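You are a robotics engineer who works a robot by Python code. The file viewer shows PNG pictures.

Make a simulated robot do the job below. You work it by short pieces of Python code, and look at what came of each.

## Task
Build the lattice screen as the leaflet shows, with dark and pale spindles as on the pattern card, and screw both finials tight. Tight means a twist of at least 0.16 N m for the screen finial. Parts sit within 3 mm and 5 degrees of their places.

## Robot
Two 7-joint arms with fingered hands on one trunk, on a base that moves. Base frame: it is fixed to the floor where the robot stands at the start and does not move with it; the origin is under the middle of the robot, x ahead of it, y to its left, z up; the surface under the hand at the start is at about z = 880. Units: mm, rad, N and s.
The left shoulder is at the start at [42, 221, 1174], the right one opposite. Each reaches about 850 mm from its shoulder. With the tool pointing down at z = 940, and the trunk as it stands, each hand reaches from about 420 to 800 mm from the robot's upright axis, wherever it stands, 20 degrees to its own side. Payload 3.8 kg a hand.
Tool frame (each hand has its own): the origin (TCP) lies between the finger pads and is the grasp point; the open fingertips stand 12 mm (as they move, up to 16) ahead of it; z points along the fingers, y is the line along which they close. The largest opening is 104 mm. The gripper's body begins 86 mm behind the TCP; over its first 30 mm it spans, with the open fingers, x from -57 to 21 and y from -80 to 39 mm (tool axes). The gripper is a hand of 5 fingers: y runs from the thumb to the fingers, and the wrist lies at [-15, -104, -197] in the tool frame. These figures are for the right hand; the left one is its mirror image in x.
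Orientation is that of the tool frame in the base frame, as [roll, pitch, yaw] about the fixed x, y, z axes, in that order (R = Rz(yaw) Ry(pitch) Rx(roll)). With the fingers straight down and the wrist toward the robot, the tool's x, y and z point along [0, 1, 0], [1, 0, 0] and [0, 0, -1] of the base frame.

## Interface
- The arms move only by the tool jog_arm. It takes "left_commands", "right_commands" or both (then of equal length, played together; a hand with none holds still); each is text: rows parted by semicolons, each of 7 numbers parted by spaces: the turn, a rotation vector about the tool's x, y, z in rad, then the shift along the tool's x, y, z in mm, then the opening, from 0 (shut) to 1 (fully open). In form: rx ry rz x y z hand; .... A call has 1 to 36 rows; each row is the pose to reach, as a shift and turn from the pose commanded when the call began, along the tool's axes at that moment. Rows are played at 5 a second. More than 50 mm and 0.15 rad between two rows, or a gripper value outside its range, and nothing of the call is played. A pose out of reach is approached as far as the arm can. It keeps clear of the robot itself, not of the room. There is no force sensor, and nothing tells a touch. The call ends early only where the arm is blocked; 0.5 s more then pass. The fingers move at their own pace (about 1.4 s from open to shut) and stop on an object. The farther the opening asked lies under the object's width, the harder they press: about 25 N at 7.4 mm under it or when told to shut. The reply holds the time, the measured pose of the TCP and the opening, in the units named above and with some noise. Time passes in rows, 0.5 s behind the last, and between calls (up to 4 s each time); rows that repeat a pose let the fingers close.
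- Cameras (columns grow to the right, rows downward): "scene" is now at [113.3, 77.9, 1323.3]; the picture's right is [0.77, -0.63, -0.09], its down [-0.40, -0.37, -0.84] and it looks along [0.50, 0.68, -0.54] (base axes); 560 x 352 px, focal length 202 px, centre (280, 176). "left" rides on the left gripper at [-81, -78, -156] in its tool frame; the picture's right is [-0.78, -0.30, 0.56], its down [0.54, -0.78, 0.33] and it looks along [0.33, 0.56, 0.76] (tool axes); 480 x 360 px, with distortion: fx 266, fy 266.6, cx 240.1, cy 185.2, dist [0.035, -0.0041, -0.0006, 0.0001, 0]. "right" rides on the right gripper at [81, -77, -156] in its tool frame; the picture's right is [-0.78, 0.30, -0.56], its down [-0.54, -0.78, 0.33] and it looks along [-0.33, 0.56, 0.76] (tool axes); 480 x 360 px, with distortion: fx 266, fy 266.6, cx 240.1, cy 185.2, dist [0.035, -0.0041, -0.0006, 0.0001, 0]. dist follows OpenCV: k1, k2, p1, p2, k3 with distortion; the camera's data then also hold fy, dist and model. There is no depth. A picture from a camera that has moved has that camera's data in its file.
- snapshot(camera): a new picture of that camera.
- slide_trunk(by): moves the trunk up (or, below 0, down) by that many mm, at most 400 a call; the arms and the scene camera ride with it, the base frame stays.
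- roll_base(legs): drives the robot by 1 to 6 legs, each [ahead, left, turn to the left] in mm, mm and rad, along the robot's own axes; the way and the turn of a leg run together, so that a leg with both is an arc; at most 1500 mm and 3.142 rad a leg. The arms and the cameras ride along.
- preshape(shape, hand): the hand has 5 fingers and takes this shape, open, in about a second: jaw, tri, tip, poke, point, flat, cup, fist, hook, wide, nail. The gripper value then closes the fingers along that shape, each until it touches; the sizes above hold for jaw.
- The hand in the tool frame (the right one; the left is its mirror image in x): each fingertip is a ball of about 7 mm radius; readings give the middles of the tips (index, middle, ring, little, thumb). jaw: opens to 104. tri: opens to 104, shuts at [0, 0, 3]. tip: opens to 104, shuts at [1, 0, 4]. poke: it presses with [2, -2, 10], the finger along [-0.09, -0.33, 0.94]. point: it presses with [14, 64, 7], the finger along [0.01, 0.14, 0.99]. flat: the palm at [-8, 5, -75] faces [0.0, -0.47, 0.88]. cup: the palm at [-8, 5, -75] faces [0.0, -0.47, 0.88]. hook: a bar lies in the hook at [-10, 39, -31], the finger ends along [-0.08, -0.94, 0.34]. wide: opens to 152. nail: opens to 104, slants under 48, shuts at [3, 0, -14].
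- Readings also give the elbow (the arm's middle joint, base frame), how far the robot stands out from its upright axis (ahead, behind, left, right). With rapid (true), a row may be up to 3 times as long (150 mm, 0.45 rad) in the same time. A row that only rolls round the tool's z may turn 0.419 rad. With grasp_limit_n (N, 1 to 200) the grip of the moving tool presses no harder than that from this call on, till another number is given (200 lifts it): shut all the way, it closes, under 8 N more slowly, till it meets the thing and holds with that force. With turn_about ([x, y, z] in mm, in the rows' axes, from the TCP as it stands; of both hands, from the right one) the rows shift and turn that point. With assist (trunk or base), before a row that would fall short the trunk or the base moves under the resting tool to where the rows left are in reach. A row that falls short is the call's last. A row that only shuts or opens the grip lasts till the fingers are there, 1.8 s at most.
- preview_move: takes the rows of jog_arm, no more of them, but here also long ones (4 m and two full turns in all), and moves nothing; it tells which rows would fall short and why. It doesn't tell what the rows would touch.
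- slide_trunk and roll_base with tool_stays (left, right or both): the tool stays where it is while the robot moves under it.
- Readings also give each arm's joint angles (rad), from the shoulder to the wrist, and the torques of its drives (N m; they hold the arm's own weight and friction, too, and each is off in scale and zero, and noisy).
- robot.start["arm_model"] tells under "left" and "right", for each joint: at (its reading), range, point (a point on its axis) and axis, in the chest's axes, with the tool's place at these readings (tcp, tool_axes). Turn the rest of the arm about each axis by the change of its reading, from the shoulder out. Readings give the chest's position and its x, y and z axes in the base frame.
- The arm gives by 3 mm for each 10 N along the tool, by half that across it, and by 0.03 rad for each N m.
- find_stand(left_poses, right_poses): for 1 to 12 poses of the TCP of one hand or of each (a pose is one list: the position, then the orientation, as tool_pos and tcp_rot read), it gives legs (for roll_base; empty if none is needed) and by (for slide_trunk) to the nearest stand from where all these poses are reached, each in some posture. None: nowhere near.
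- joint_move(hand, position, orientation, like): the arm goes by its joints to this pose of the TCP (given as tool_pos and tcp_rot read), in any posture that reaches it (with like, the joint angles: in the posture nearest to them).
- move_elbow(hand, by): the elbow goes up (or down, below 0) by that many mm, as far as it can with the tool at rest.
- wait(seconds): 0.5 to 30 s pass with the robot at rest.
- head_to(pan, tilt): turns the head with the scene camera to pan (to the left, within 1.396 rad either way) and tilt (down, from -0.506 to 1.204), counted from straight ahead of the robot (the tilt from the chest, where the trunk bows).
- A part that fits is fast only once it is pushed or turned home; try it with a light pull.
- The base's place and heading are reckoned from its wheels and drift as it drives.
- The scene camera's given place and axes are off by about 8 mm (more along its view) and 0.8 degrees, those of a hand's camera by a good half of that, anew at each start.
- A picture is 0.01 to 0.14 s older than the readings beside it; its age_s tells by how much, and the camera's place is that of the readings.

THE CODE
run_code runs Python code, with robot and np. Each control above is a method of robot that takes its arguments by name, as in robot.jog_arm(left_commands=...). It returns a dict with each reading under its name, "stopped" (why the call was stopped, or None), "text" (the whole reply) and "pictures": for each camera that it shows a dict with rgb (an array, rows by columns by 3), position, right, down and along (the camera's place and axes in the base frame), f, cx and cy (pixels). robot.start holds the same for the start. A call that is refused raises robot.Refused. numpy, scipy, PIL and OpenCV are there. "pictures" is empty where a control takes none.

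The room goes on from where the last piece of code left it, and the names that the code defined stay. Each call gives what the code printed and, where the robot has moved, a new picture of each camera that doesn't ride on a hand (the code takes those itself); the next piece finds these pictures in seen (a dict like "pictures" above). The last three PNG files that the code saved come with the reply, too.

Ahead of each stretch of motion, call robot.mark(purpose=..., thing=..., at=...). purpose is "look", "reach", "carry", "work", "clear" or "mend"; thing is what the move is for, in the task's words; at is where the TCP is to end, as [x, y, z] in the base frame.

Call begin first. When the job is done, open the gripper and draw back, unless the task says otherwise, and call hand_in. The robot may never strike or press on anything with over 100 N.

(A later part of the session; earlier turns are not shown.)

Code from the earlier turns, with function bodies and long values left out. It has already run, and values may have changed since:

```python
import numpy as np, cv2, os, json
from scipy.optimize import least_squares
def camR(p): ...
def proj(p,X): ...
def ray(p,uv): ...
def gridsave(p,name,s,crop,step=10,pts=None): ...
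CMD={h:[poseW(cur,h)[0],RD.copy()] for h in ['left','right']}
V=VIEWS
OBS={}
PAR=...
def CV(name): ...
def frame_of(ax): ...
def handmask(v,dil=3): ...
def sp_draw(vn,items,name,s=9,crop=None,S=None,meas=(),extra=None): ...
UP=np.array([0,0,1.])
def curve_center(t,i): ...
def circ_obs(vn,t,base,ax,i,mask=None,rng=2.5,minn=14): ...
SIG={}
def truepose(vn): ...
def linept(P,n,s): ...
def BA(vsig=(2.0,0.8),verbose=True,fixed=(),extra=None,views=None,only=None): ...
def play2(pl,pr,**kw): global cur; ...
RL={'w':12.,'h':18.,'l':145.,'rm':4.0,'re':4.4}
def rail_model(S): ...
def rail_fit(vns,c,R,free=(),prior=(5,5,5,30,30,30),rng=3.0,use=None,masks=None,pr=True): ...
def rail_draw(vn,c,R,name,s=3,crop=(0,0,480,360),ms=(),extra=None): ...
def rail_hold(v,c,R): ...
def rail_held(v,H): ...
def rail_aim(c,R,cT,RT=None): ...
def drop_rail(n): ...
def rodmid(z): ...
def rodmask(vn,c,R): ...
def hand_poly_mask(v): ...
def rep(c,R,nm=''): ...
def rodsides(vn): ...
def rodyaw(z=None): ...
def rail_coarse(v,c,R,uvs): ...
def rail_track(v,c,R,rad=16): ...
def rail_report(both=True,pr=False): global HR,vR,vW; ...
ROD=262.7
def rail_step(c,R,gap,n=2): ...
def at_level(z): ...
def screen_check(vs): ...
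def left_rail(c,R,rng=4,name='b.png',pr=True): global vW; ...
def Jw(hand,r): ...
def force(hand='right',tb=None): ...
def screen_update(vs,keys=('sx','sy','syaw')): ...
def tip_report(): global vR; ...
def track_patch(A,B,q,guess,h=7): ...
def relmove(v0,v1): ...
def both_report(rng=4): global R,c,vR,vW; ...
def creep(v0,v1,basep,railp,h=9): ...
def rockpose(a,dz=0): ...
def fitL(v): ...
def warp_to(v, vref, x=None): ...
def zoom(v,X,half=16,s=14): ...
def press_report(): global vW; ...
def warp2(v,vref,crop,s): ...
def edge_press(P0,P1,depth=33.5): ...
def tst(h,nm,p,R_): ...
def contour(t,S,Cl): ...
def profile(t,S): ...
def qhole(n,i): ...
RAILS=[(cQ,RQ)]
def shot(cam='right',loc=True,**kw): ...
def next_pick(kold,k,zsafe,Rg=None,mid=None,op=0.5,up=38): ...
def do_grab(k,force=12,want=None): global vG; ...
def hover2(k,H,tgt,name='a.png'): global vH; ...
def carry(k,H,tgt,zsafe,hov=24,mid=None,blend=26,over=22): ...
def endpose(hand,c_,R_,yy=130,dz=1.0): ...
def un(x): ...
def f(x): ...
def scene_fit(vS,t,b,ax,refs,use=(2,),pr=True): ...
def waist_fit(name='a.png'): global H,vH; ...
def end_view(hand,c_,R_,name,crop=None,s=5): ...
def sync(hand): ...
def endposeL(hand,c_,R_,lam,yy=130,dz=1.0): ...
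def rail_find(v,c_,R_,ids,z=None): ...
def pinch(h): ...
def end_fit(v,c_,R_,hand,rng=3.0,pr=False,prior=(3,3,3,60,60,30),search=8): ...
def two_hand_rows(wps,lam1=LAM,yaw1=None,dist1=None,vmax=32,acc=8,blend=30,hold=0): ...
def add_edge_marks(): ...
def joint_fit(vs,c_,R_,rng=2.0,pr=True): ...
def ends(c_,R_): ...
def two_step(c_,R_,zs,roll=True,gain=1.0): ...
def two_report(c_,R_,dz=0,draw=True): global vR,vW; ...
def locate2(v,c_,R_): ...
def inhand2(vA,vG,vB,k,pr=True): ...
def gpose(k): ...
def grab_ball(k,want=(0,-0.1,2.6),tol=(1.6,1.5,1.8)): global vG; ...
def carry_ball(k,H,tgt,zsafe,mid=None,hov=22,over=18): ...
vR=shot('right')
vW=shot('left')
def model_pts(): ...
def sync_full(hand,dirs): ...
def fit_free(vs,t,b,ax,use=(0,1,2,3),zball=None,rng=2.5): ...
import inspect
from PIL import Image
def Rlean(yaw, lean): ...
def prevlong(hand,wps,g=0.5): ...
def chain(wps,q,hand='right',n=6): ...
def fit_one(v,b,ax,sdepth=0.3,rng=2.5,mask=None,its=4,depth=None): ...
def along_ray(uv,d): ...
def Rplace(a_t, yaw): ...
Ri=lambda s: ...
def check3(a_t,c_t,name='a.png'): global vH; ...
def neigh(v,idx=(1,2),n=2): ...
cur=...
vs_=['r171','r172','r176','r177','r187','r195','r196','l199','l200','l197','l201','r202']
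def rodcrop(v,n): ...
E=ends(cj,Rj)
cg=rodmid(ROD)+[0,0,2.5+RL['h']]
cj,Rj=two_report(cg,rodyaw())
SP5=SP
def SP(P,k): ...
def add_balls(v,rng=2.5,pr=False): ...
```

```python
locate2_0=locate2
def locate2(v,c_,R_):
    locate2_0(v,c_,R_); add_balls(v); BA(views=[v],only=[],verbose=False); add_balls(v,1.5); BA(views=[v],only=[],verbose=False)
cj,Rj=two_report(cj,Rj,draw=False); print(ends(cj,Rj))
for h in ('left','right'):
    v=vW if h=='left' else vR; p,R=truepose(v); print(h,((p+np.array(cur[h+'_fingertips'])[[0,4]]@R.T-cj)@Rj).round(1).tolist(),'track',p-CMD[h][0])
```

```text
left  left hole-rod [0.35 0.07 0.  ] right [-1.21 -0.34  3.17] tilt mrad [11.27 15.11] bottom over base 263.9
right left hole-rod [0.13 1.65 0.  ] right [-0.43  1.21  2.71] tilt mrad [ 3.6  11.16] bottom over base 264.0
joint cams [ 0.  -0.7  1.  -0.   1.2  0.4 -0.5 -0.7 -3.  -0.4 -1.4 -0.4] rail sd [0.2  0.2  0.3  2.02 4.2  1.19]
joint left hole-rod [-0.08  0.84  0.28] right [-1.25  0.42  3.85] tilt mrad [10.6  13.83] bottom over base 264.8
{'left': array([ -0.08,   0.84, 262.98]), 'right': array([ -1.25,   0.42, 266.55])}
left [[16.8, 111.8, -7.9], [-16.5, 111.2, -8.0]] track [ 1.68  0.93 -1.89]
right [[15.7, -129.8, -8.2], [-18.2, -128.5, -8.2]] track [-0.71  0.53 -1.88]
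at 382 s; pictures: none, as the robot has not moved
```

```python
two_step(cj,Rj,[ROD+1.0,ROD-1.5,ROD-4.0],gain=0.85)
cg=rodmid(ROD)+[0,0,-4+RL['h']]
cj,Rj=two_report(cg,rodyaw()); print(ends(cj,Rj))
def tips_on(cj,Rj):
    for h in ('left','right'):
        v=vW if h=='left' else vR; p,R=truepose(v); print(h,((p+np.array(cur[h+'_fingertips'])[[0,4]]@R.T-cj)@Rj).round(1).tolist(),'track',p-CMD[h][0])
tips_on(cj,Rj)
```

```text
t 383.2 left at [ 626.64  116.81 1191.8 ] err [0.45 0.95 0.26] rot [-4.75  2.84 -1.11] w 12.0
t 383.2 right at [ 625.94 -129.28 1189.2 ] err [ 0.61  0.5  -0.92] rot [3.93 3.59 5.04] w 18.1
left  left hole-rod [-0.93 -0.84  0.  ] right [ 0.58 -1.29  0.  ] tilt mrad [ 5.41 -8.2 ] bottom over base 258.7
right left hole-rod [-0.84  0.43  0.  ] right [ 1.1  -0.01  0.  ] tilt mrad [-1.86 -8.94] bottom over base 258.5
joint cams [ 0.4 -1.5  0.4  0.1  1.3 -0.2 -1.  -2.3 -1.8 -0.4 -0.9 -0.3] rail sd [0.21 0.2  0.31 1.99 3.98 1.18]
joint left hole-rod [-1.13 -0.26  0.  ] right [ 0.46 -0.71  0.  ] tilt mrad [ 2.84 -7.77] bottom over base 259.2
{'left': array([ -1.13,  -0.26, 260.21]), 'right': array([  0.46,  -0.71, 258.23])}
left [[16.9, 111.9, -7.5], [-17.4, 112.0, -8.6]] track [ 0.81  0.38 -0.39]
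right [[15.2, -130.5, -8.1], [-18.5, -128.2, -7.8]] track [-0.33 -0.2  -1.92]
at 383 s; pictures: scene, a.png
```

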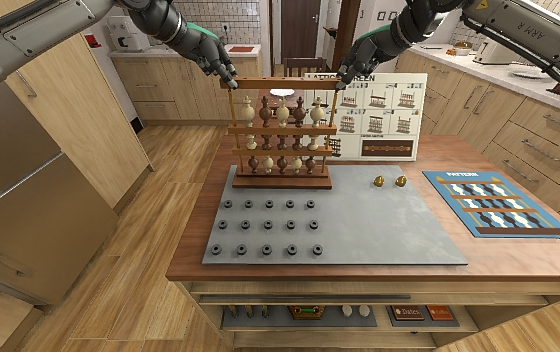

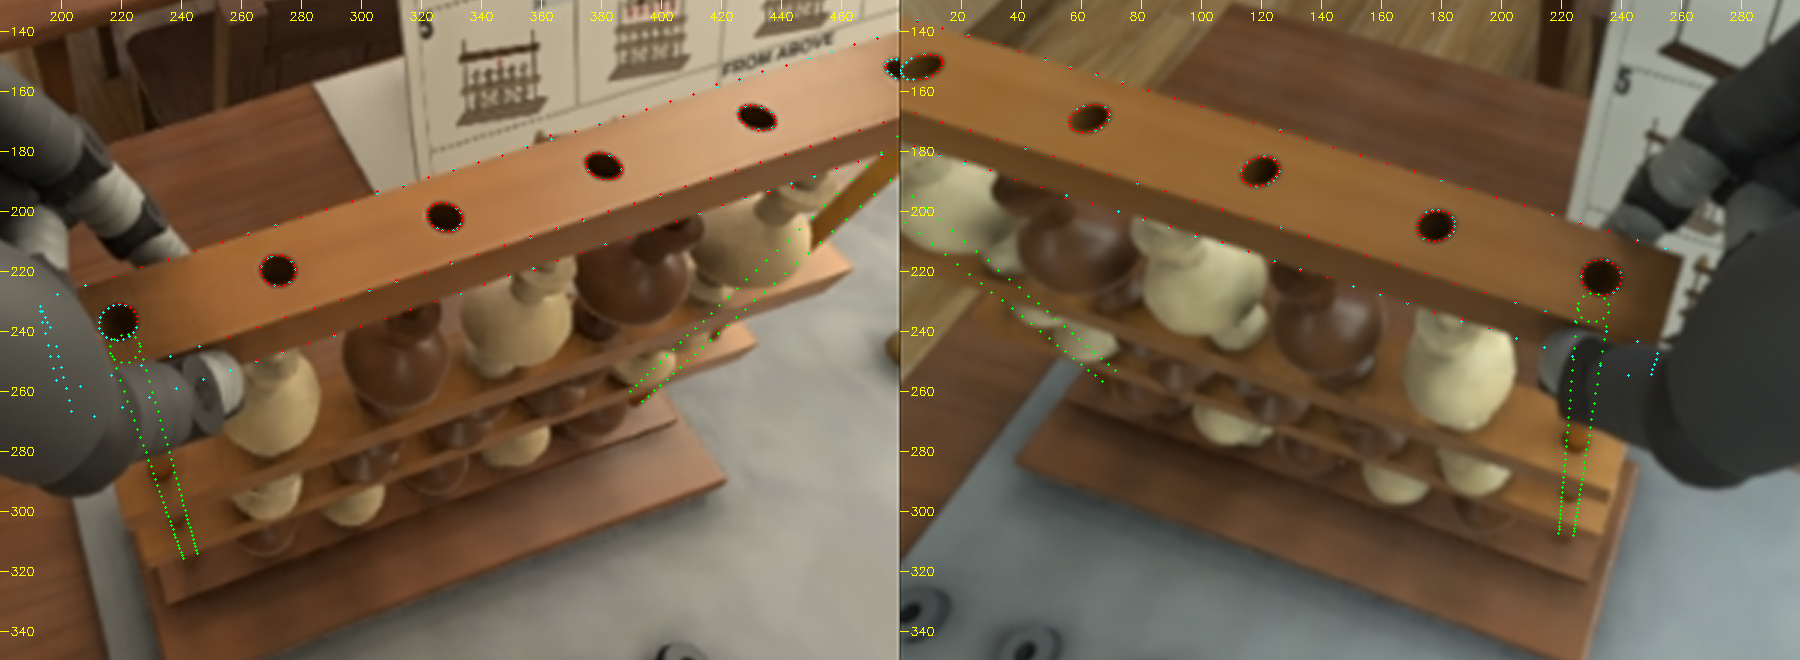

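```python
two_step(cj,Rj,[257,254.5,252],gain=0.7)
cg=rodmid(252)+[0,0,RL['h']]
cj,Rj=two_report(cg,rodyaw()); print(ends(cj,Rj)); tips_on(cj,Rj)
```

```text
t 384.3 left at [ 626.31  117.11 1181.7 ] err [-0.64  0.91 -1.62] rot [-4.75  5.68  0.88] w 13.0
t 384.3 right at [ 626.11 -129.02 1182.8 ] err [ 1.14  0.42 -1.1 ] rot [ 4.05 -3.78 -1.24] w 17.8
left  left hole-rod [-0.95 -0.87  0.  ] right [ 0.51 -1.31  0.  ] tilt mrad [2.73 5.23] bottom over base 250.6
right left hole-rod [-1.02  0.47  0.  ] right [0.95 0.03 0.  ] tilt mrad [2.82 3.98] bottom over base 251.0
joint cams [ 0.7 -1.   1.4 -0.5  1.2 -0.3 -1.8 -1.8 -0.3 -0.7 -1.2 -0.3] rail sd [0.21 0.21 0.33 2.08 3.9  1.29]
joint left hole-rod [-1.32 -0.1   0.  ] right [ 0.45 -0.54  0.  ] tilt mrad [2.73 4.56] bottom over base 251.5
{'left': array([ -1.32,  -0.1 , 250.89]), 'right': array([  0.45,  -0.54, 252.05])}
left [[16.3, 110.6, -8.2], [-16.7, 111.5, -7.5]] track [-0.03  0.35 -1.58]
right [[15.3, -130.6, -8.5], [-18.4, -128.1, -8.4]] track [ 0.09 -0.3  -2.29]
at 384 s; pictures: scene, a.png
```

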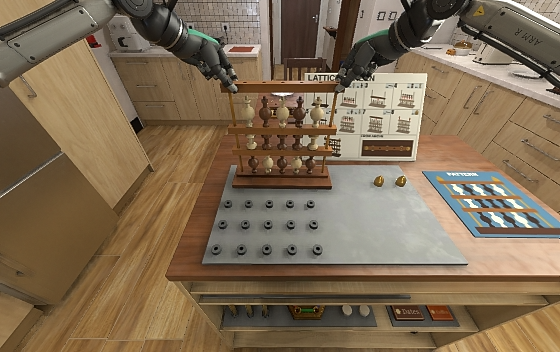

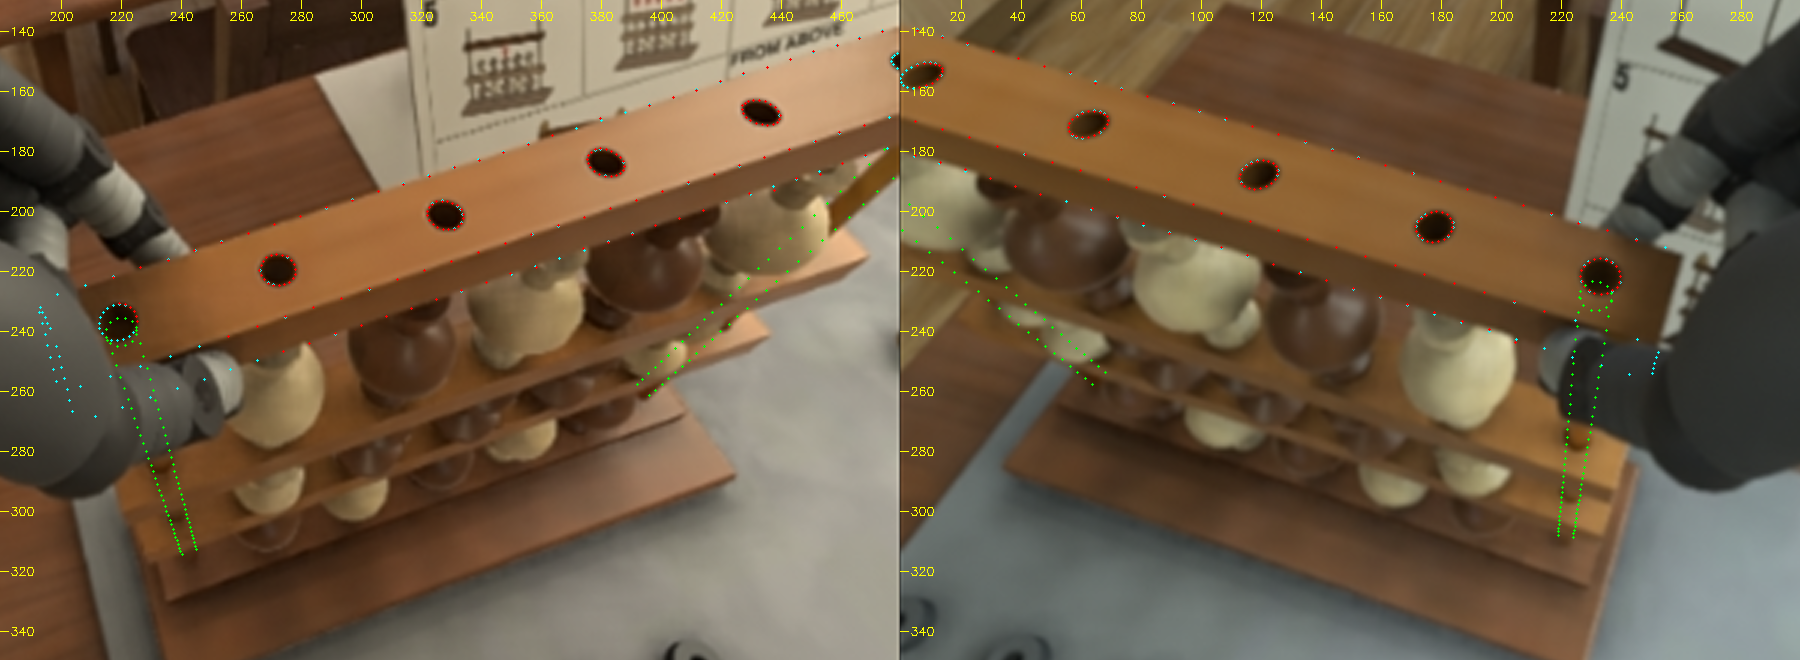

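```python
two_step(cj,Rj,[251,249,247,245.5],gain=0.7)
cg=rodmid(245.5)+[0,0,RL['h']]
cj,Rj=two_report(cg,rodyaw()); print(ends(cj,Rj)); tips_on(cj,Rj)
```

```text
t 386.3 left at [ 628.61  117.93 1179.4 ] err [0.77 1.5  1.46] rot [-3.96  2.43  0.55] w 12.7
t 386.3 right at [ 625.   -128.19 1176.7 ] err [ 0.36  1.02 -0.64] rot [ 4.03  0.65 -2.19] w 19.0
left  left hole-rod [0.97 0.1  0.  ] right [-0.65 -0.3   0.  ] tilt mrad [ -1.05 -13.3 ] bottom over base 246.3
right left hole-rod [0.87 0.68 0.  ] right [-0.51  0.27  0.  ] tilt mrad [ -3.96 -12.43] bottom over base 247.4
joint cams [-0.3  0.5 -0.1 -0.8  0.6  0.3  1.2 -2.5 -2.   0.4  0.5 -1. ] rail sd [0.2  0.2  0.29 2.07 3.88 1.28]
joint left hole-rod [0.73 0.63 0.  ] right [-0.69  0.23  0.  ] tilt mrad [ -2.29 -13.09] bottom over base 247.1
{'left': array([  0.73,   0.63, 248.83]), 'right': array([ -0.69,   0.23, 245.47])}
left [[16.0, 111.2, -8.5], [-16.4, 110.7, -9.0]] track [1.06 0.92 0.69]
right [[16.5, -129.3, -9.2], [-18.2, -128.2, -8.2]] track [-0.6   0.16 -2.16]
at 386 s; pictures: scene, a.png
```

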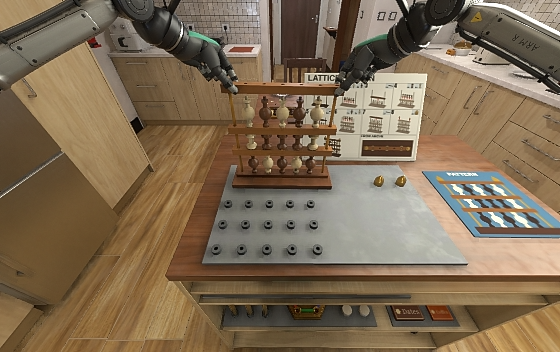

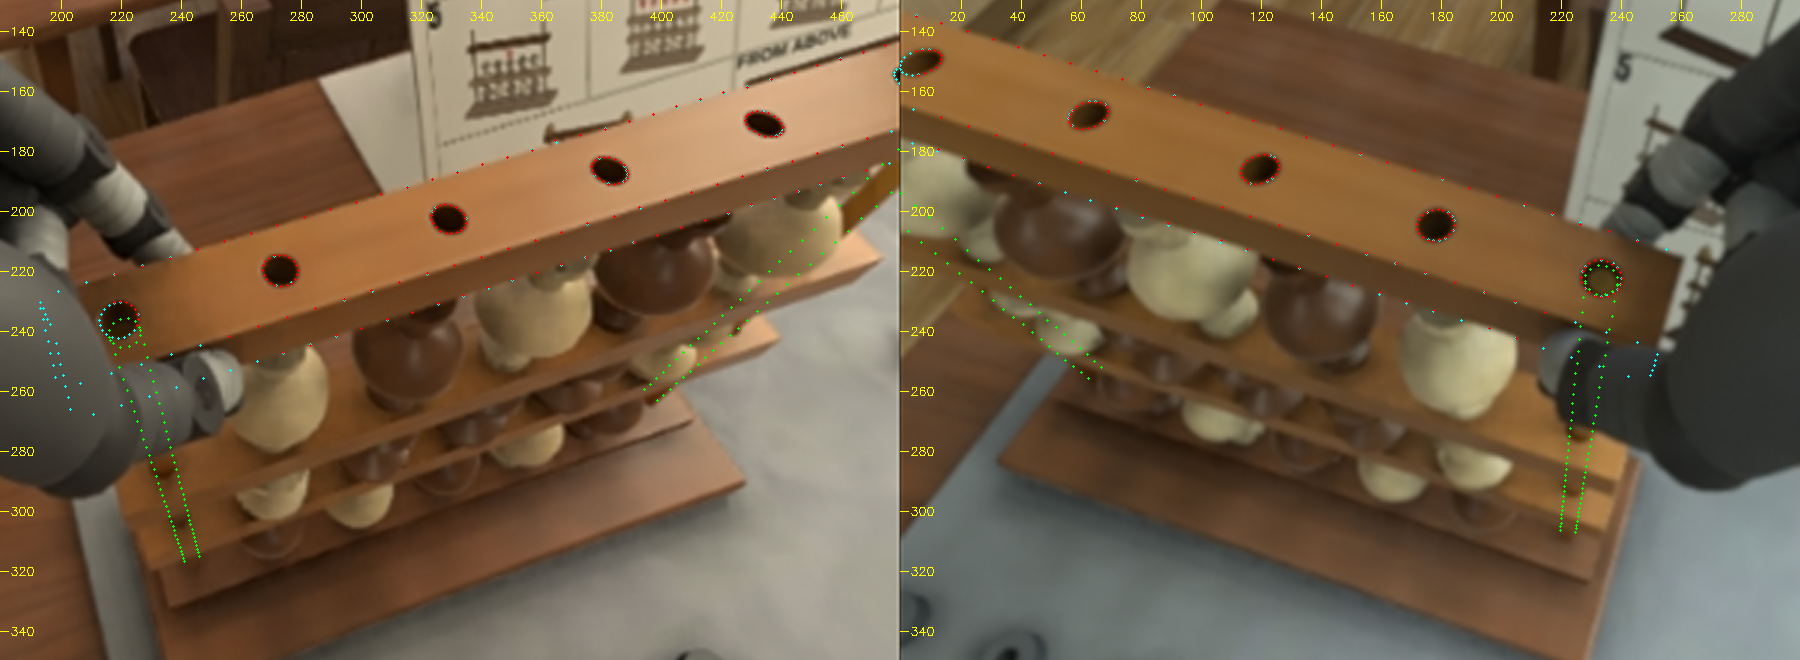

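```python
pl,Rl_=CMD['left']; pr,Rr_=CMD['right']
play2([(pl+[-0.9,-0.5,0],Rl_,0.),(pl+[-1.0,-0.5,-1.0],Rl_,0.)],[(pr+[0.3,-0.5,0],Rr_,0.),(pr+[0.3,-0.5,-1.0],Rr_,0.)])
cj,Rj=two_report(cj,Rj,dz=-2); print(ends(cj,Rj)); tips_on(cj,Rj)
```

```text
t 387.2 left at [ 626.51  116.33 1177.  ] err [-0.34  0.4   0.06] rot [-3.96  2.43  0.55] w 11.9
t 387.2 right at [ 624.8 -130.  1176.3] err [-0.13 -0.29 -0.04] rot [ 4.03  0.65 -2.19] w 19.0
left  left hole-rod [-0.02 -0.83  0.  ] right [-0.12 -1.27  0.  ] tilt mrad [-5.85  0.58] bottom over base 244.3
right left hole-rod [-0.16  0.75  0.  ] right [0.02 0.32 0.  ] tilt mrad [-7.65 -0.6 ] bottom over base 243.6
joint cams [ 1.  -2.4  0.1 -0.4  1.4 -0.4 -0.8 -1.9 -0.4 -0.1 -1.5  0.6] rail sd [0.2  0.19 0.3  2.14 3.9  1.37]
joint left hole-rod [-0.38 -0.21  0.  ] right [-0.44 -0.65  0.  ] tilt mrad [-7.05  0.47] bottom over base 244.8
{'left': array([ -0.38,  -0.21, 244.76]), 'right': array([ -0.44,  -0.65, 244.87])}
left [[16.9, 111.8, -8.9], [-17.6, 112.0, -8.1]] track [ 1.08  0.48 -1.27]
right [[16.6, -129.6, -9.2], [-18.2, -128.3, -8.1]] track [-0.68 -0.3  -1.73]
at 387 s; pictures: scene, a.png
```

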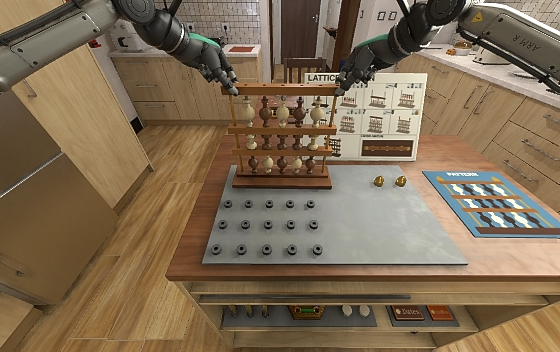

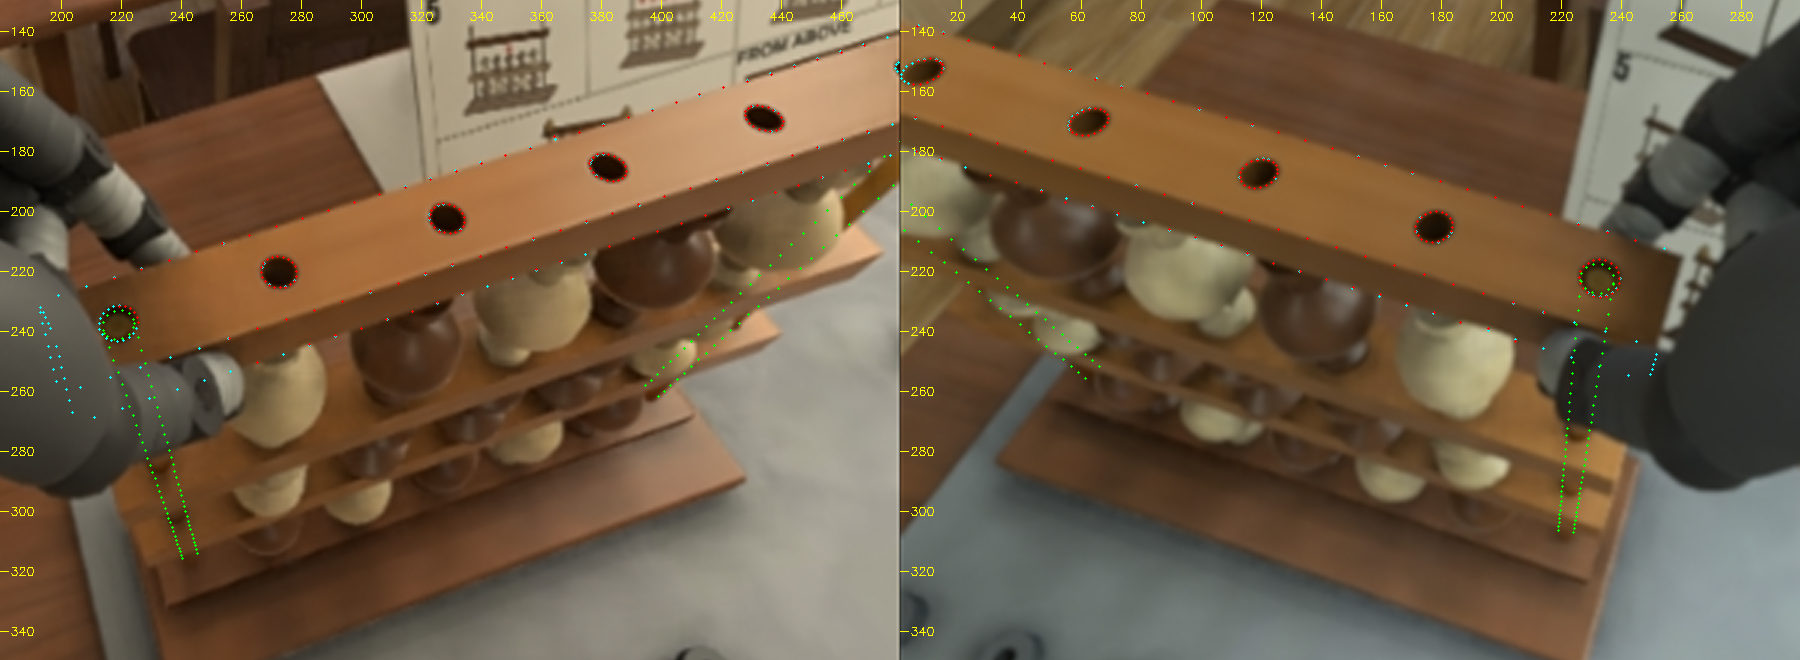

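```python
pl,Rl_=CMD['left']; pr,Rr_=CMD['right']
play2([(pl+[0,0.3,-z],Rl_,0.) for z in (2.5,5,6.8,8.3)],[(pr+[0,0.3,-z],Rr_,0.) for z in (2.5,5,6.8,8.3)])
cj,Rj=two_report(cj,Rj,dz=-8); print(ends(cj,Rj)); tips_on(cj,Rj)
```

```text
t 388.4 left at [ 626.31  116.39 1169.2 ] err [-0.53  0.16  0.56] rot [-3.96  2.43  0.55] w 12.7
t 388.4 right at [ 625.63 -128.88 1168.4 ] err [0.7  0.53 0.36] rot [ 3.02  1.49 -1.66] w 19.1
left  left hole-rod [-0.32 -0.78  0.  ] right [ 0.41 -1.2   0.  ] tilt mrad [-6.75 -1.12] bottom over base 236.3
right left hole-rod [-0.44  0.83  0.  ] right [1.71 0.4  0.  ] tilt mrad [-15.82  -7.29] bottom over base 236.0
joint cams [ 0.6  0.3  0.  -0.8  1.1 -0.2 -1.  -1.3 -3.7 -0.8 -1.6 -0.6] rail sd [0.19 0.19 0.29 2.37 4.   1.46]
joint left hole-rod [-0.72 -0.22  0.  ] right [ 0.55 -0.65  0.  ] tilt mrad [-8.97 -2.52] bottom over base 237.0
{'left': array([ -0.72,  -0.22, 237.31]), 'right': array([  0.55,  -0.65, 236.66])}
left [[16.9, 111.8, -9.3], [-17.7, 112.1, -8.5]] track [ 0.75  0.23 -0.89]
right [[15.0, -129.4, -7.6], [-18.3, -128.4, -7.6]] track [ 0.16 -0.85 -1.27]
at 388 s; pictures: scene, a.png
```

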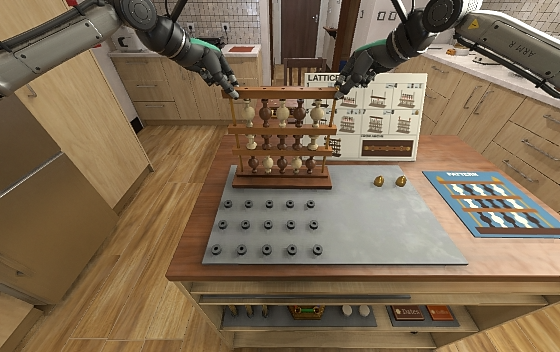

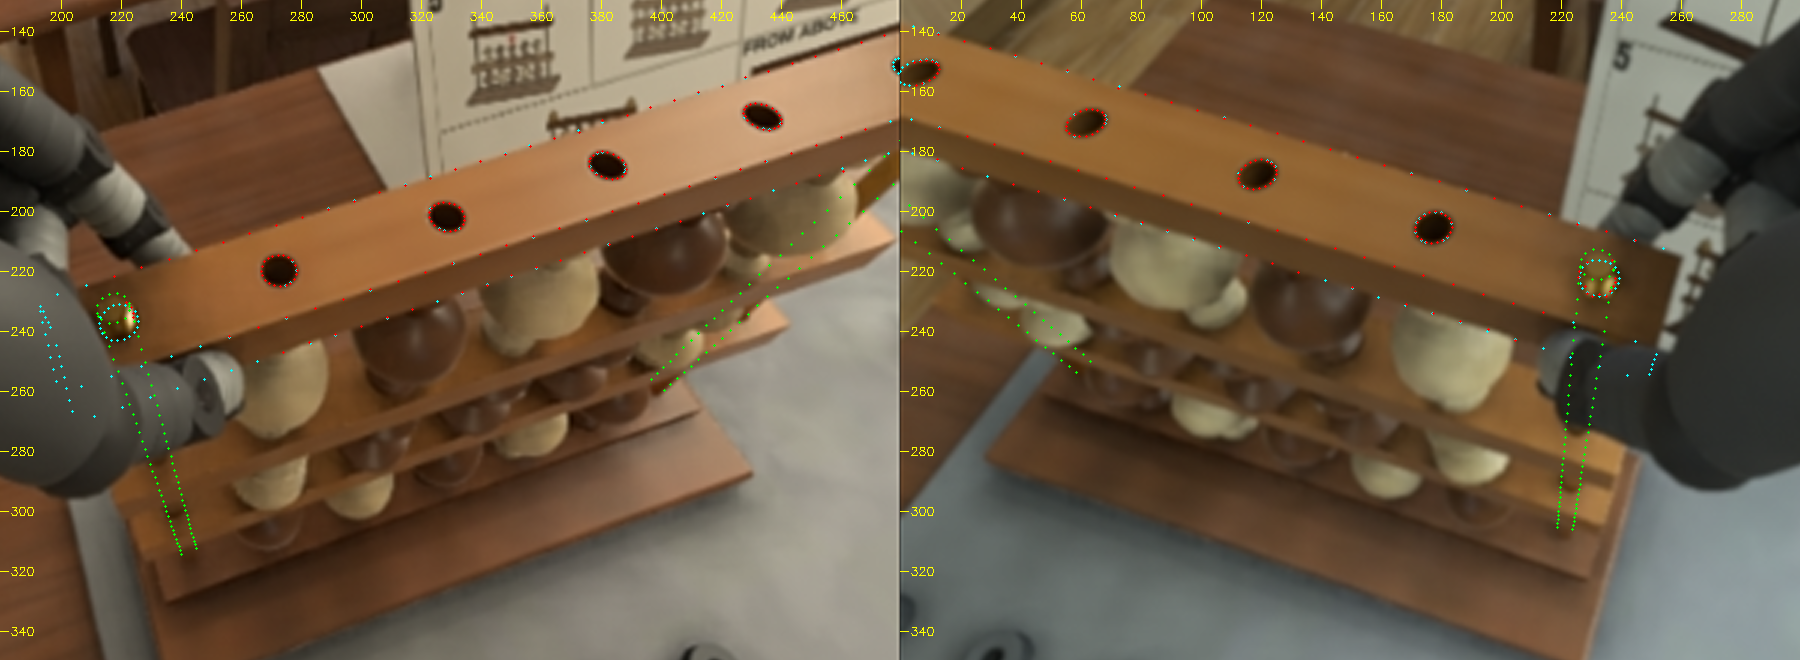

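```python
pl,Rl_=CMD['left']; pr,Rr_=CMD['right']
play2([(pl+[0.2,0.2,-z],Rl_,0.) for z in (2.5,5,7,8.8)],[(pr+[-0.4,0.2,-z],Rr_,0.) for z in (2.3,4.6,6.5,8.2)])
cj,Rj=two_report(cj,Rj,dz=-6.7); print(ends(cj,Rj)); tips_on(cj,Rj)
vs=shot('scene',loc=False); im=Image.fromarray(V[vs]['rgb'].astype(np.uint8)).crop((210,70,360,200)); im.resize((im.width*6,im.height*6),Image.LANCZOS).save('c.png')
```

```text
t 389.7 left at [ 626.61  116.72 1160.8 ] err [-0.43  0.29  0.96] rot [-3.02  0.69  0.59] w 13.1
t 389.7 right at [ 623.6  -129.46 1162.5 ] err [-0.93 -0.25  2.66] rot [ 5.02  1.52 -0.66] w 19.1
left  left hole-rod [-0.47 -0.12  0.  ] right [-0.56 -0.54  0.  ] tilt mrad [2.82 0.22] bottom over base 230.1
right left hole-rod [-0.16  0.76  0.  ] right [0.45 0.34 0.  ] tilt mrad [-5.89 -3.41] bottom over base 229.8
joint cams [ 2.3  1.6  0.1  0.   1.4 -0.7 -1.   0.2 -0.4 -1.  -0.9 -0.4] rail sd [0.19 0.19 0.29 2.21 3.9  1.39]
joint left hole-rod [-0.52  0.15  0.  ] right [-0.33 -0.26  0.  ] tilt mrad [-0.03 -0.66] bottom over base 230.4
{'left': array([ -0.52,   0.15, 230.49]), 'right': array([ -0.33,  -0.26, 230.32])}
left [[16.8, 112.0, -9.5], [-16.5, 110.6, -8.9]] track [0.69 0.51 0.79]
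right [[14.9, -129.6, -7.9], [-18.4, -128.8, -8.2]] track [-0.26 -0.92  0.16]
at 390 s; pictures: scene, a.png, c.png
```

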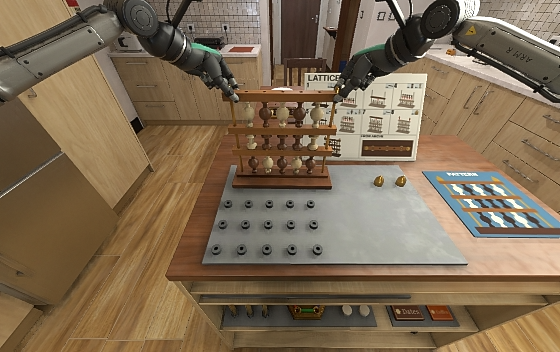

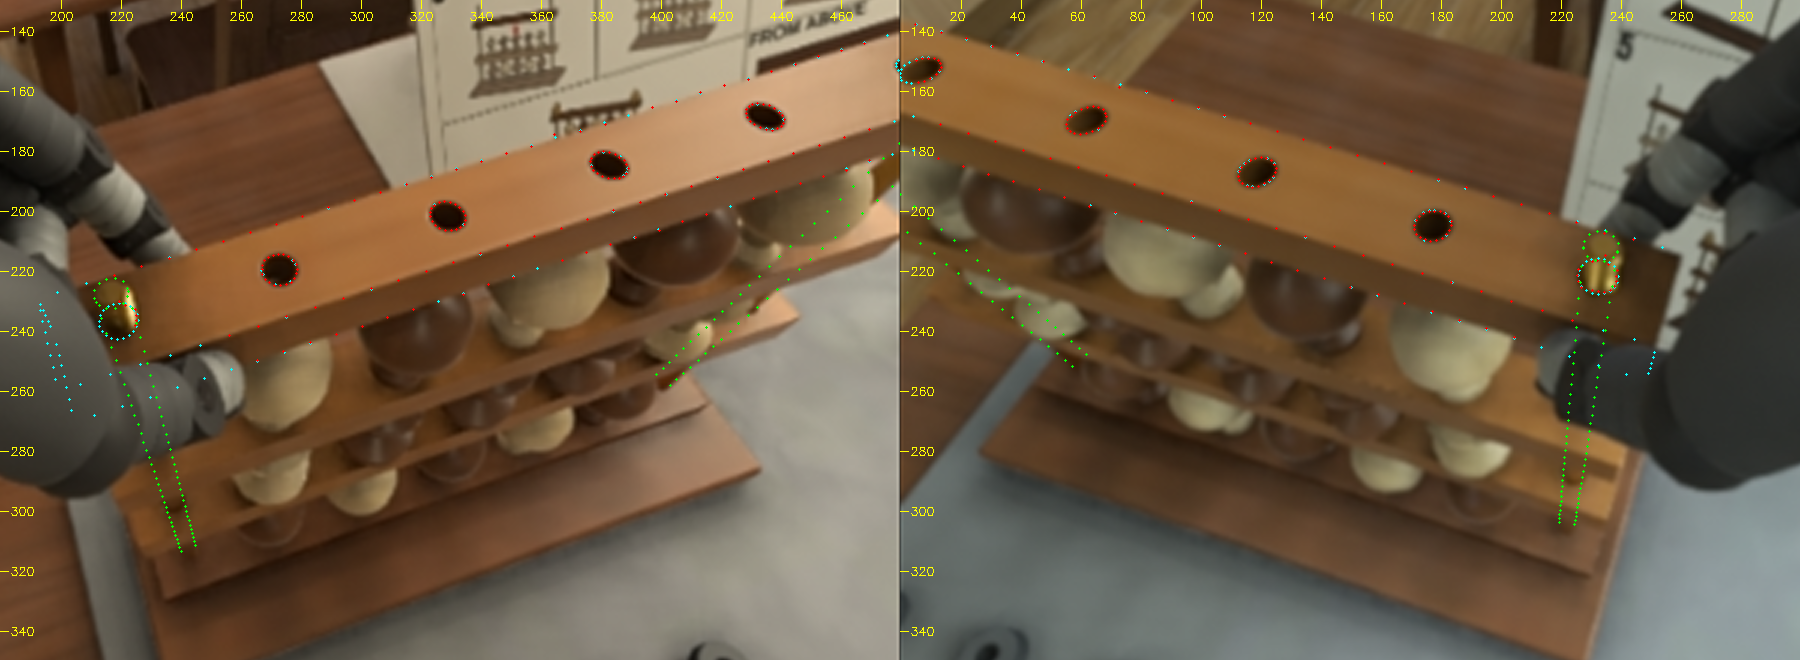

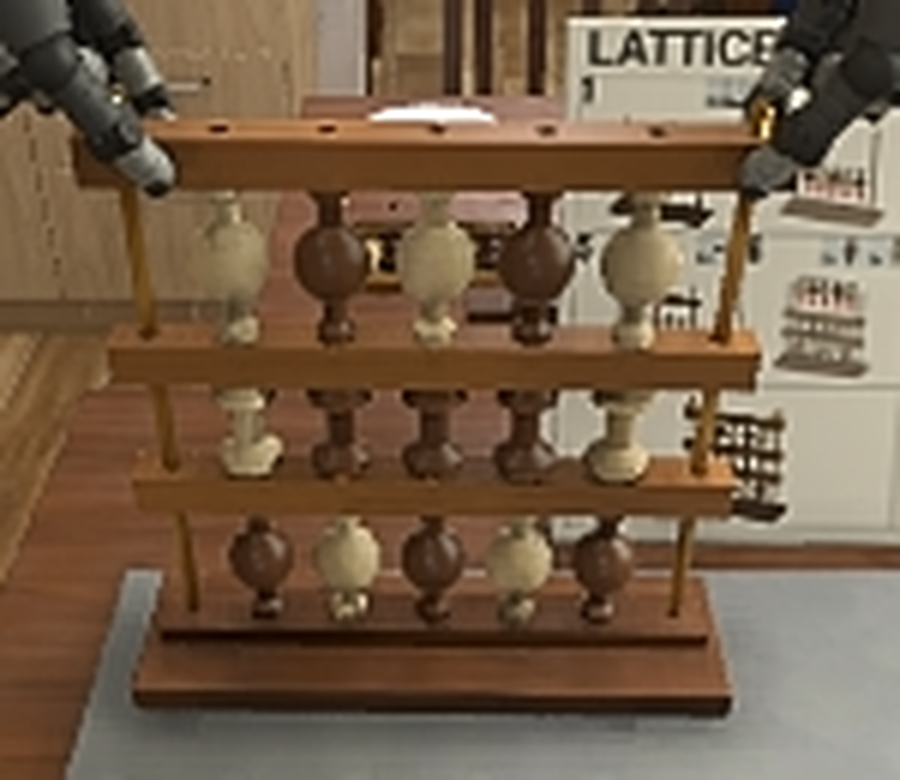

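```python
RAILS.append((cj.copy(),Rj.copy())); c3s,R3s=cj.copy(),Rj.copy()
PAR.update(Q3x=-0.4,Q3y=0.0,Q3a=0.0,Q3z=250.1)
F0=[np.array([610,-310,900.]),np.array([610,-378,900.])]
good=[]
for v in V:
    if V[v]['cam']=='scene' or '%s/0'%v not in PAR: continue
    cam=CV(v)
    for j,X in enumerate(F0):
        if (X-cam['position'])@cam['along']<50: continue
        c=proj(cam,X)
        if 12<c[0]<468 and 12<c[1]<348:
            im=V[v]['rgb'][int(c[1])-8:int(c[1])+8,int(c[0])-8:int(c[0])+8].astype(float); y_=((im[...,0]-im[...,2])>45).mean()
            if y_>0.3: good.append((v,j,round(np.linalg.norm(X-cam['position'])),c.round().astype(int).tolist(),cam['position'].round().tolist()))
for g in good: print(g)
```

```text
('r1', 0, 560, [341, 297], [401.0, 87.0, 1235.0])
('r1', 1, 610, [364, 316], [401.0, 87.0, 1235.0])
('r2', 0, 479, [361, 324], [425.0, 43.0, 1165.0])
('r20', 0, 335, [202, 164], [423.0, -249.0, 1171.0])
('l29', 0, 382, [451, 86], [465.0, -144.0, 1211.0])
('r34', 0, 611, [270, 343], [549.0, 84.0, 1363.0])
('r36', 0, 595, [279, 345], [547.0, 78.0, 1346.0])
('r38', 0, 593, [281, 347], [545.0, 78.0, 1345.0])
('r40', 0, 593, [281, 347], [545.0, 78.0, 1345.0])
('r42', 0, 596, [279, 344], [546.0, 78.0, 1348.0])
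('r44', 0, 600, [281, 344], [549.0, 81.0, 1350.0])
('r46', 0, 596, [282, 345], [547.0, 79.0, 1346.0])
('r48', 0, 593, [281, 345], [547.0, 80.0, 1342.0])
('r62', 0, 453, [282, 337], [546.0, 39.0, 1181.0])
('r64', 0, 414, [311, 289], [406.0, -116.0, 1203.0])
('r64', 1, 450, [354, 302], [406.0, -116.0, 1203.0])
('r100', 0, 351, [356, 345], [487.0, -100.0, 1153.0])
('r103', 0, 351, [356, 345], [487.0, -100.0, 1153.0])
('r105', 0, 522, [373, 334], [418.0, 87.0, 1180.0])
('l132', 0, 421, [357, 173], [432.0, -98.0, 1218.0])
('l136', 0, 320, [366, 155], [463.0, -140.0, 1128.0])
('l136', 1, 360, [423, 139], [463.0, -140.0, 1128.0])
('r137', 0, 223, [221, 153], [473.0, -359.0, 1070.0])
('l138', 0, 320, [366, 155], [463.0, -140.0, 1128.0])
('l138', 1, 361, [424, 139], [463.0, -140.0, 1128.0])
('l139', 0, 257, [377, 115], [477.0, -182.0, 1079.0])
('l139', 1, 297, [456, 83], [477.0, -182.0, 1079.0])
('l140', 0, 257, [377, 116], [477.0, -183.0, 1080.0])
('l140', 1, 296, [455, 84], [477.0, -183.0, 1080.0])
('r141', 0, 224, [120, 76], [470.0, -379.0, 1060.0])
('r141', 1, 213, [204, 128], [470.0, -379.0, 1060.0])
('l201', 0, 574, [454, 62], [320.0, 109.0, 1165.0])
('r202', 1, 410, [408, 159], [327.0, -222.0, 1153.0])
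('r205', 0, 351, [420, 96], [327.0, -192.0, 1070.0])
('r207', 0, 351, [421, 96], [327.0, -192.0, 1070.0])
at 390 s; pictures: none, as the robot has not moved
```

```python
def cr(v,c,h=28,s=8,pts=None):
    x0,y0=int(np.clip(c[0]-h,0,480-2*h)),int(np.clip(c[1]-h,0,360-2*h))
    return gridsave(np.clip(255*(V[v]['rgb']/255.)**0.8*1.05,0,255).astype(np.uint8),None,s,(x0,y0,x0+2*h,y0+2*h),10,pts)
sel=[('r137',0),('r141',0),('r141',1),('l139',0),('l139',1),('r205',0)]
Image.fromarray(np.concatenate([np.concatenate([cr(v,proj(CV(v),F0[j])) for v,j in sel[i:i+3]],1) for i in (0,3)],0)).save('a.png')
Image.fromarray(V['r141']['rgb'].astype(np.uint8)).resize((1200,900),Image.LANCZOS).save('b.png')
im=Image.fromarray(V[vs]['rgb'].astype(np.uint8)).crop((330,65,430,200)); im.resize((im.width*7,im.height*7),Image.LANCZOS).save('c.png')
```

```text
at 390 s; pictures: a.png, b.png, c.png
```

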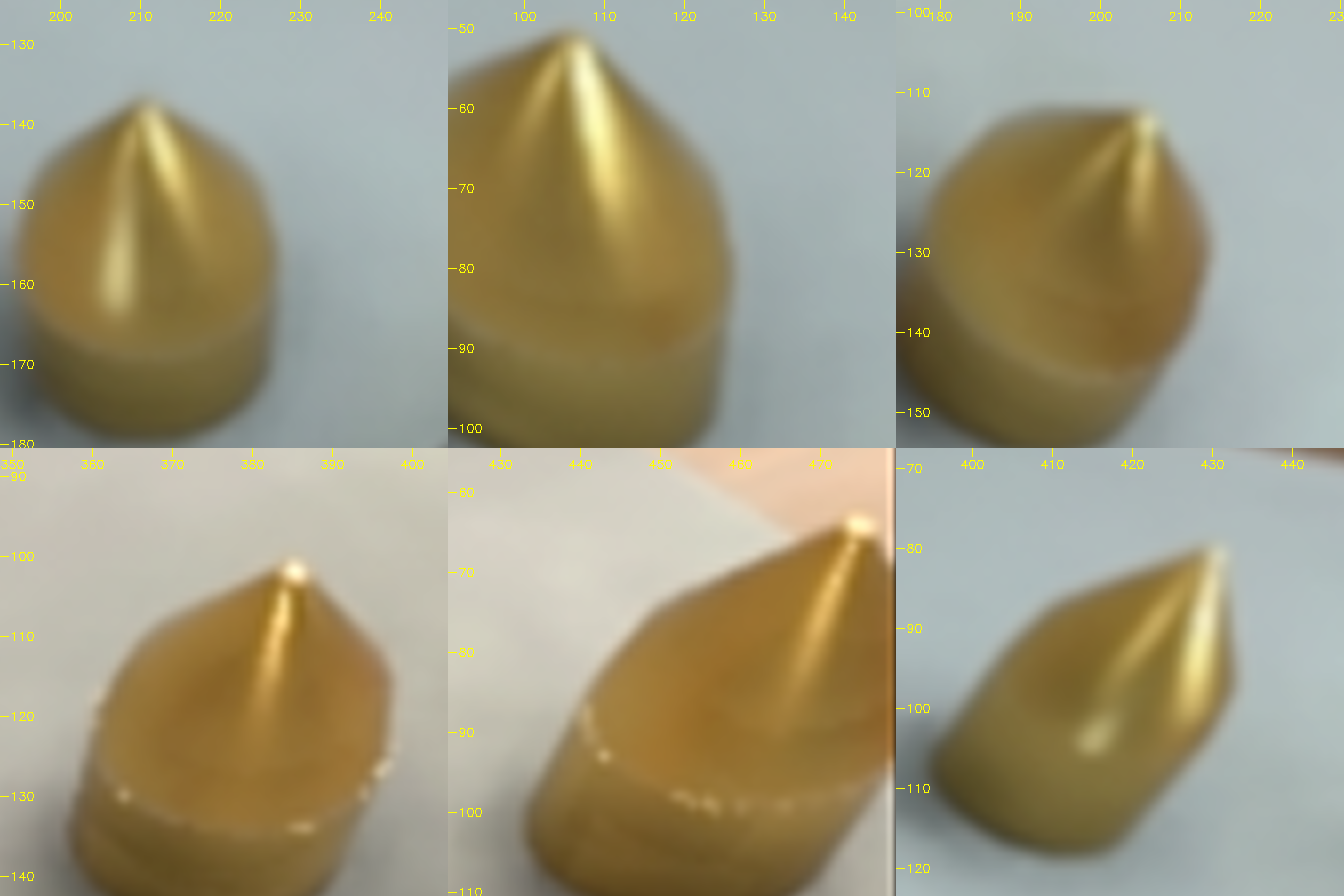

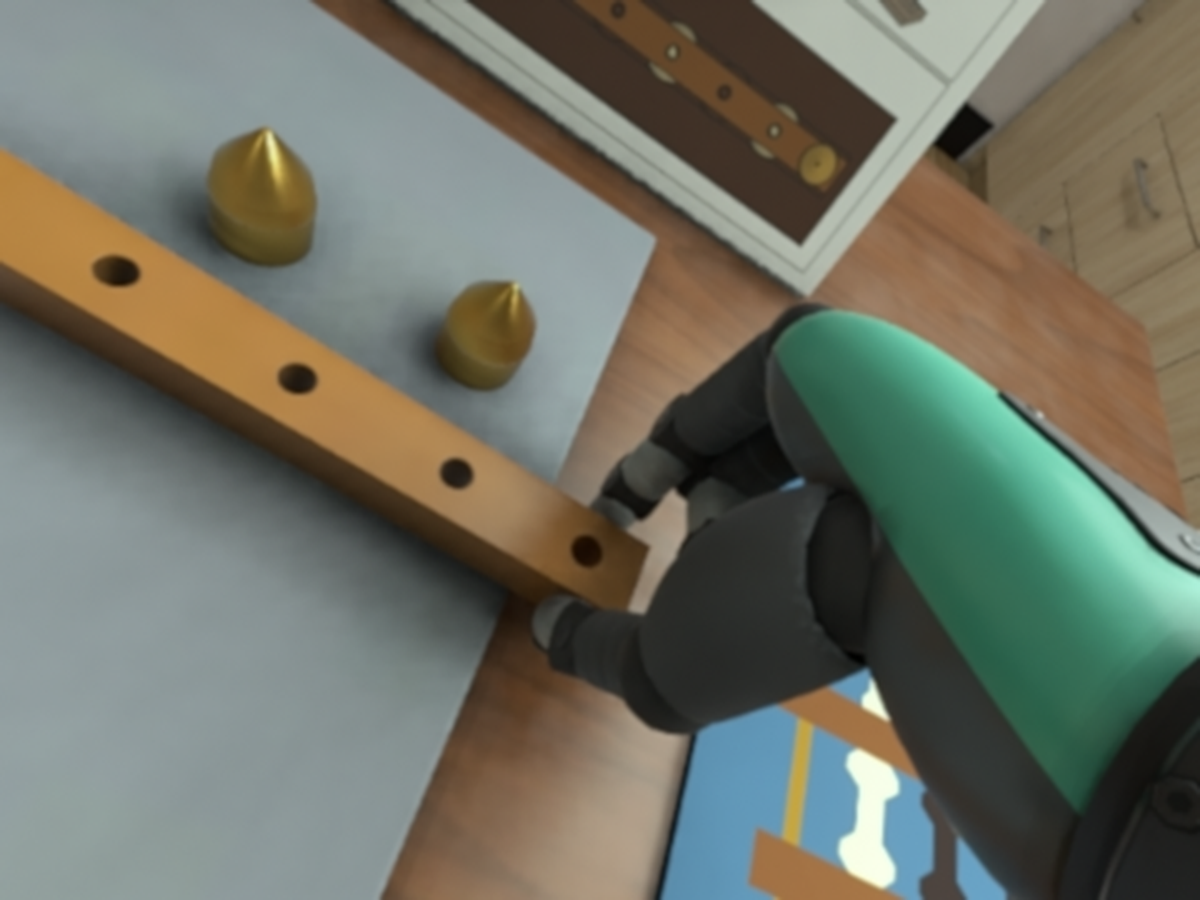

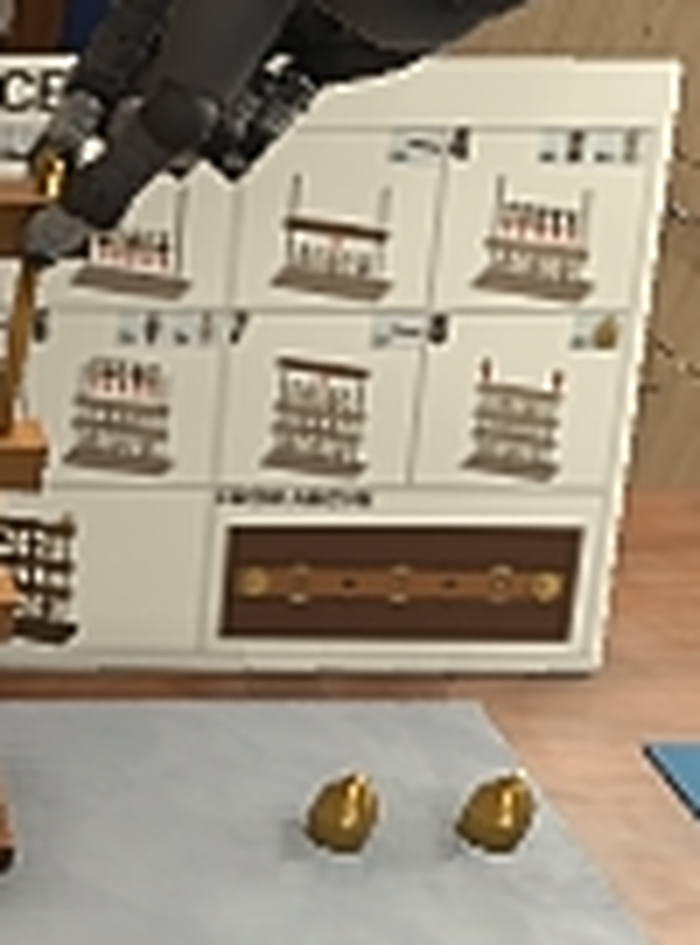

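```python
from scipy.ndimage import map_coordinates
from scipy.spatial import ConvexHull
FS=dict(R=13.0,h1=14.0,R2=11.0,h2=22.0,H=38.0,r3=0.8)
TH=np.linspace(0,2*np.pi,72,endpoint=False)
def fin_pts(b,ax,S):
    F=frame_of(ax); out=[]
    for r_,z in ((S['R'],0),(S['R'],S['h1']),(S['R2'],S['h2']),(S['r3'],S['H'])):
        out.append(b+np.c_[r_*np.cos(TH),r_*np.sin(TH),np.full(72,z)]@F.T)
    return np.vstack(out)
def fin_outline(cam,b,ax,S,step=1.5):
    uv=proj(cam,fin_pts(b,ax,S)); hv=ConvexHull(uv).vertices; A=[];B=[];T=[]
    P=uv[hv]; d=np.roll(P,-1,0)-P; L=np.linalg.norm(d,axis=1); s=np.r_[0,np.cumsum(L)]
    for x in np.arange(0,s[-1],step):
        i=min(np.searchsorted(s,x,'right')-1,len(hv)-1); A.append(hv[i]);B.append(hv[(i+1)%len(hv)]);T.append((x-s[i])/L[i])
    A,B,T=np.array(A),np.array(B),np.array(T); q=uv[A]*(1-T[:,None])+uv[B]*T[:,None]; e=uv[B]-uv[A]; n=np.c_[e[:,1],-e[:,0]]/np.linalg.norm(e,axis=1)[:,None]
    n*=np.sign(((q-q.mean(0))*n).sum(1))[:,None]
    return A,B,T,q,n
def fin_meas(v,b,ax,S,rng=4,mask=None,mode='chroma'):
    A,B,T,q,n=fin_outline(CV(v),b,ax,S); im=V[v]['rgb'].astype(float); ts=np.arange(-rng-1.5,rng+1.51,0.25)
    P=q[:,None,:]+n[:,None,:]*ts[None,:,None]; ok=(P[...,0].min(1)>1)&(P[...,0].max(1)<478)&(P[...,1].min(1)>1)&(P[...,1].max(1)<358)
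    pr=np.stack([map_coordinates(im[...,c_],[P[...,1],P[...,0]],order=1) for c_ in range(3)],-1)
    if mode=='chroma':
        ch=(pr[...,0]+pr[...,1])/2-pr[...,2]; g=ch[:,:-6]-ch[:,6:]
    else: g=np.linalg.norm(pr[:,:-6]-pr[:,6:],axis=-1)
    tc=ts[3:-3]; j=g.argmax(1); gm=g.max(1); ok&=(j>1)&(j<len(tc)-2)&(gm>6)
    w=np.clip(g-0.6*gm[:,None],0,None)*(np.abs(tc[None]-tc[j][:,None])<2); t=(w*tc).sum(1)/np.maximum(w.sum(1),1e-6)
    if mask is not None: ok&=~mask[np.clip(q[:,1].round().astype(int),0,359),np.clip(q[:,0].round().astype(int),0,479)]
    return dict(A=A[ok],B=B[ok],T=T[ok],n=n[ok],tgt=(q+n*t[:,None])[ok],w=np.clip(gm[ok]/20,0.3,1),v=v)
def fin_res(m,b,ax,S):
    uv=proj(CV(m['v']),fin_pts(b,ax,S)); q=uv[m['A']]*(1-m['T'][:,None])+uv[m['B']]*m['T'][:,None]; return ((q-m['tgt'])*m['n']).sum(1)*m['w']
def fin_draw(v,b,ax,S=None,m=None,h=32,s=7,extra=None):
    S=S or FS; q=fin_outline(CV(v),b,ax,S,2)[3]; c=q.mean(0); x0,y0=int(np.clip(c[0]-h,0,480-2*h)),int(np.clip(c[1]-h,0,360-2*h)); o=cr(v,c,h,s,q)
    for pts,col in ((None if m is None else m['tgt'],(255,0,0)),(None if extra is None else proj(CV(v),extra),(0,255,0))):
        if pts is not None:
            for u in pts: cv2.circle(o,(int((u[0]-x0+0.5)*s),int((u[1]-y0+0.5)*s)),1,col,-1)
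    return o
ZM=886.6
# first guess from the tips
def triang(obs):
    A=np.zeros((3,3));b=np.zeros(3)
    for v,uv in obs:
        d=ray(CV(v),uv); M=np.eye(3)-np.outer(d,d); A+=M; b+=M@CV(v)['position']
    return np.linalg.solve(A,b)
t0=triang([('r137',(211,137.5)),('r141',(106,51)),('l139',(385,101.5)),('r205',(430.5,80))]); t1=triang([('r141',(205.5,113)),('l139',(475,63.5))]); print(t0,t1)
use=[('r137',0),('r141',0),('r141',1),('l139',0),('l139',1),('r205',0),('l136',0),('l136',1),('r20',0),('l201',0)]
x=np.r_[t0[:2],t1[:2],ZM,13,14,11,22,t0[2]-ZM,np.zeros(2*len(use))]
def un(x): return [np.r_[x[0:2],x[4]],np.r_[x[2:4],x[4]]],dict(R=x[5],h1=x[6],R2=x[7],h2=x[8],H=x[9],r3=0.8)
def boff(x,i,v): return camR(CV(v))@np.r_[x[10+2*i:12+2*i],0]
for it in range(5):
    Bs,S=un(x); ms=[fin_meas(v,Bs[j]+boff(x,i,v),UP,S,4 if it<3 else 2) for i,(v,j) in enumerate(use)]
    def f(x):
        Bs,S=un(x); return np.concatenate([fin_res(m,Bs[j]+boff(x,i,v),UP,S)/0.8 for i,(m,(v,j)) in enumerate(zip(ms,use))]+[x[10:]/0.7,[(x[4]-ZM)/0.7]])
    x=least_squares(f,x+1e-6,loss='soft_l1').x
Bs,FS=un(x); print(Bs,FS,x[10:].round(1))
Image.fromarray(np.concatenate([np.concatenate([fin_draw(use[i][0],Bs[use[i][1]]+boff(x,i,use[i][0]),UP,FS,ms[i]) for i in range(k0,k0+3)],1) for k0 in (0,3)],0)).save('a.png')
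```

```text
[ 601.31 -304.81  923.66] [ 602.11 -374.46  923.54]
[array([ 601.51, -304.74,  887.49]), array([ 602.38, -374.29,  887.49])] {'R': np.float64(12.621971007781847), 'h1': np.float64(15.884379040870142), 'R2': np.float64(11.556335077600526), 'h2': np.float64(20.362381112123526), 'H': np.float64(35.493942058460014), 'r3': 0.8} [-0.4 -0.5 -0.3  0.6 -0.3  0.6  0.5 -0.3  0.2 -0.2  0.1  0.1 -0.5 -0.3 -0.4 -0.5  0.3  0.3 -0.4 -0. ]
at 390 s; pictures: a.png
```

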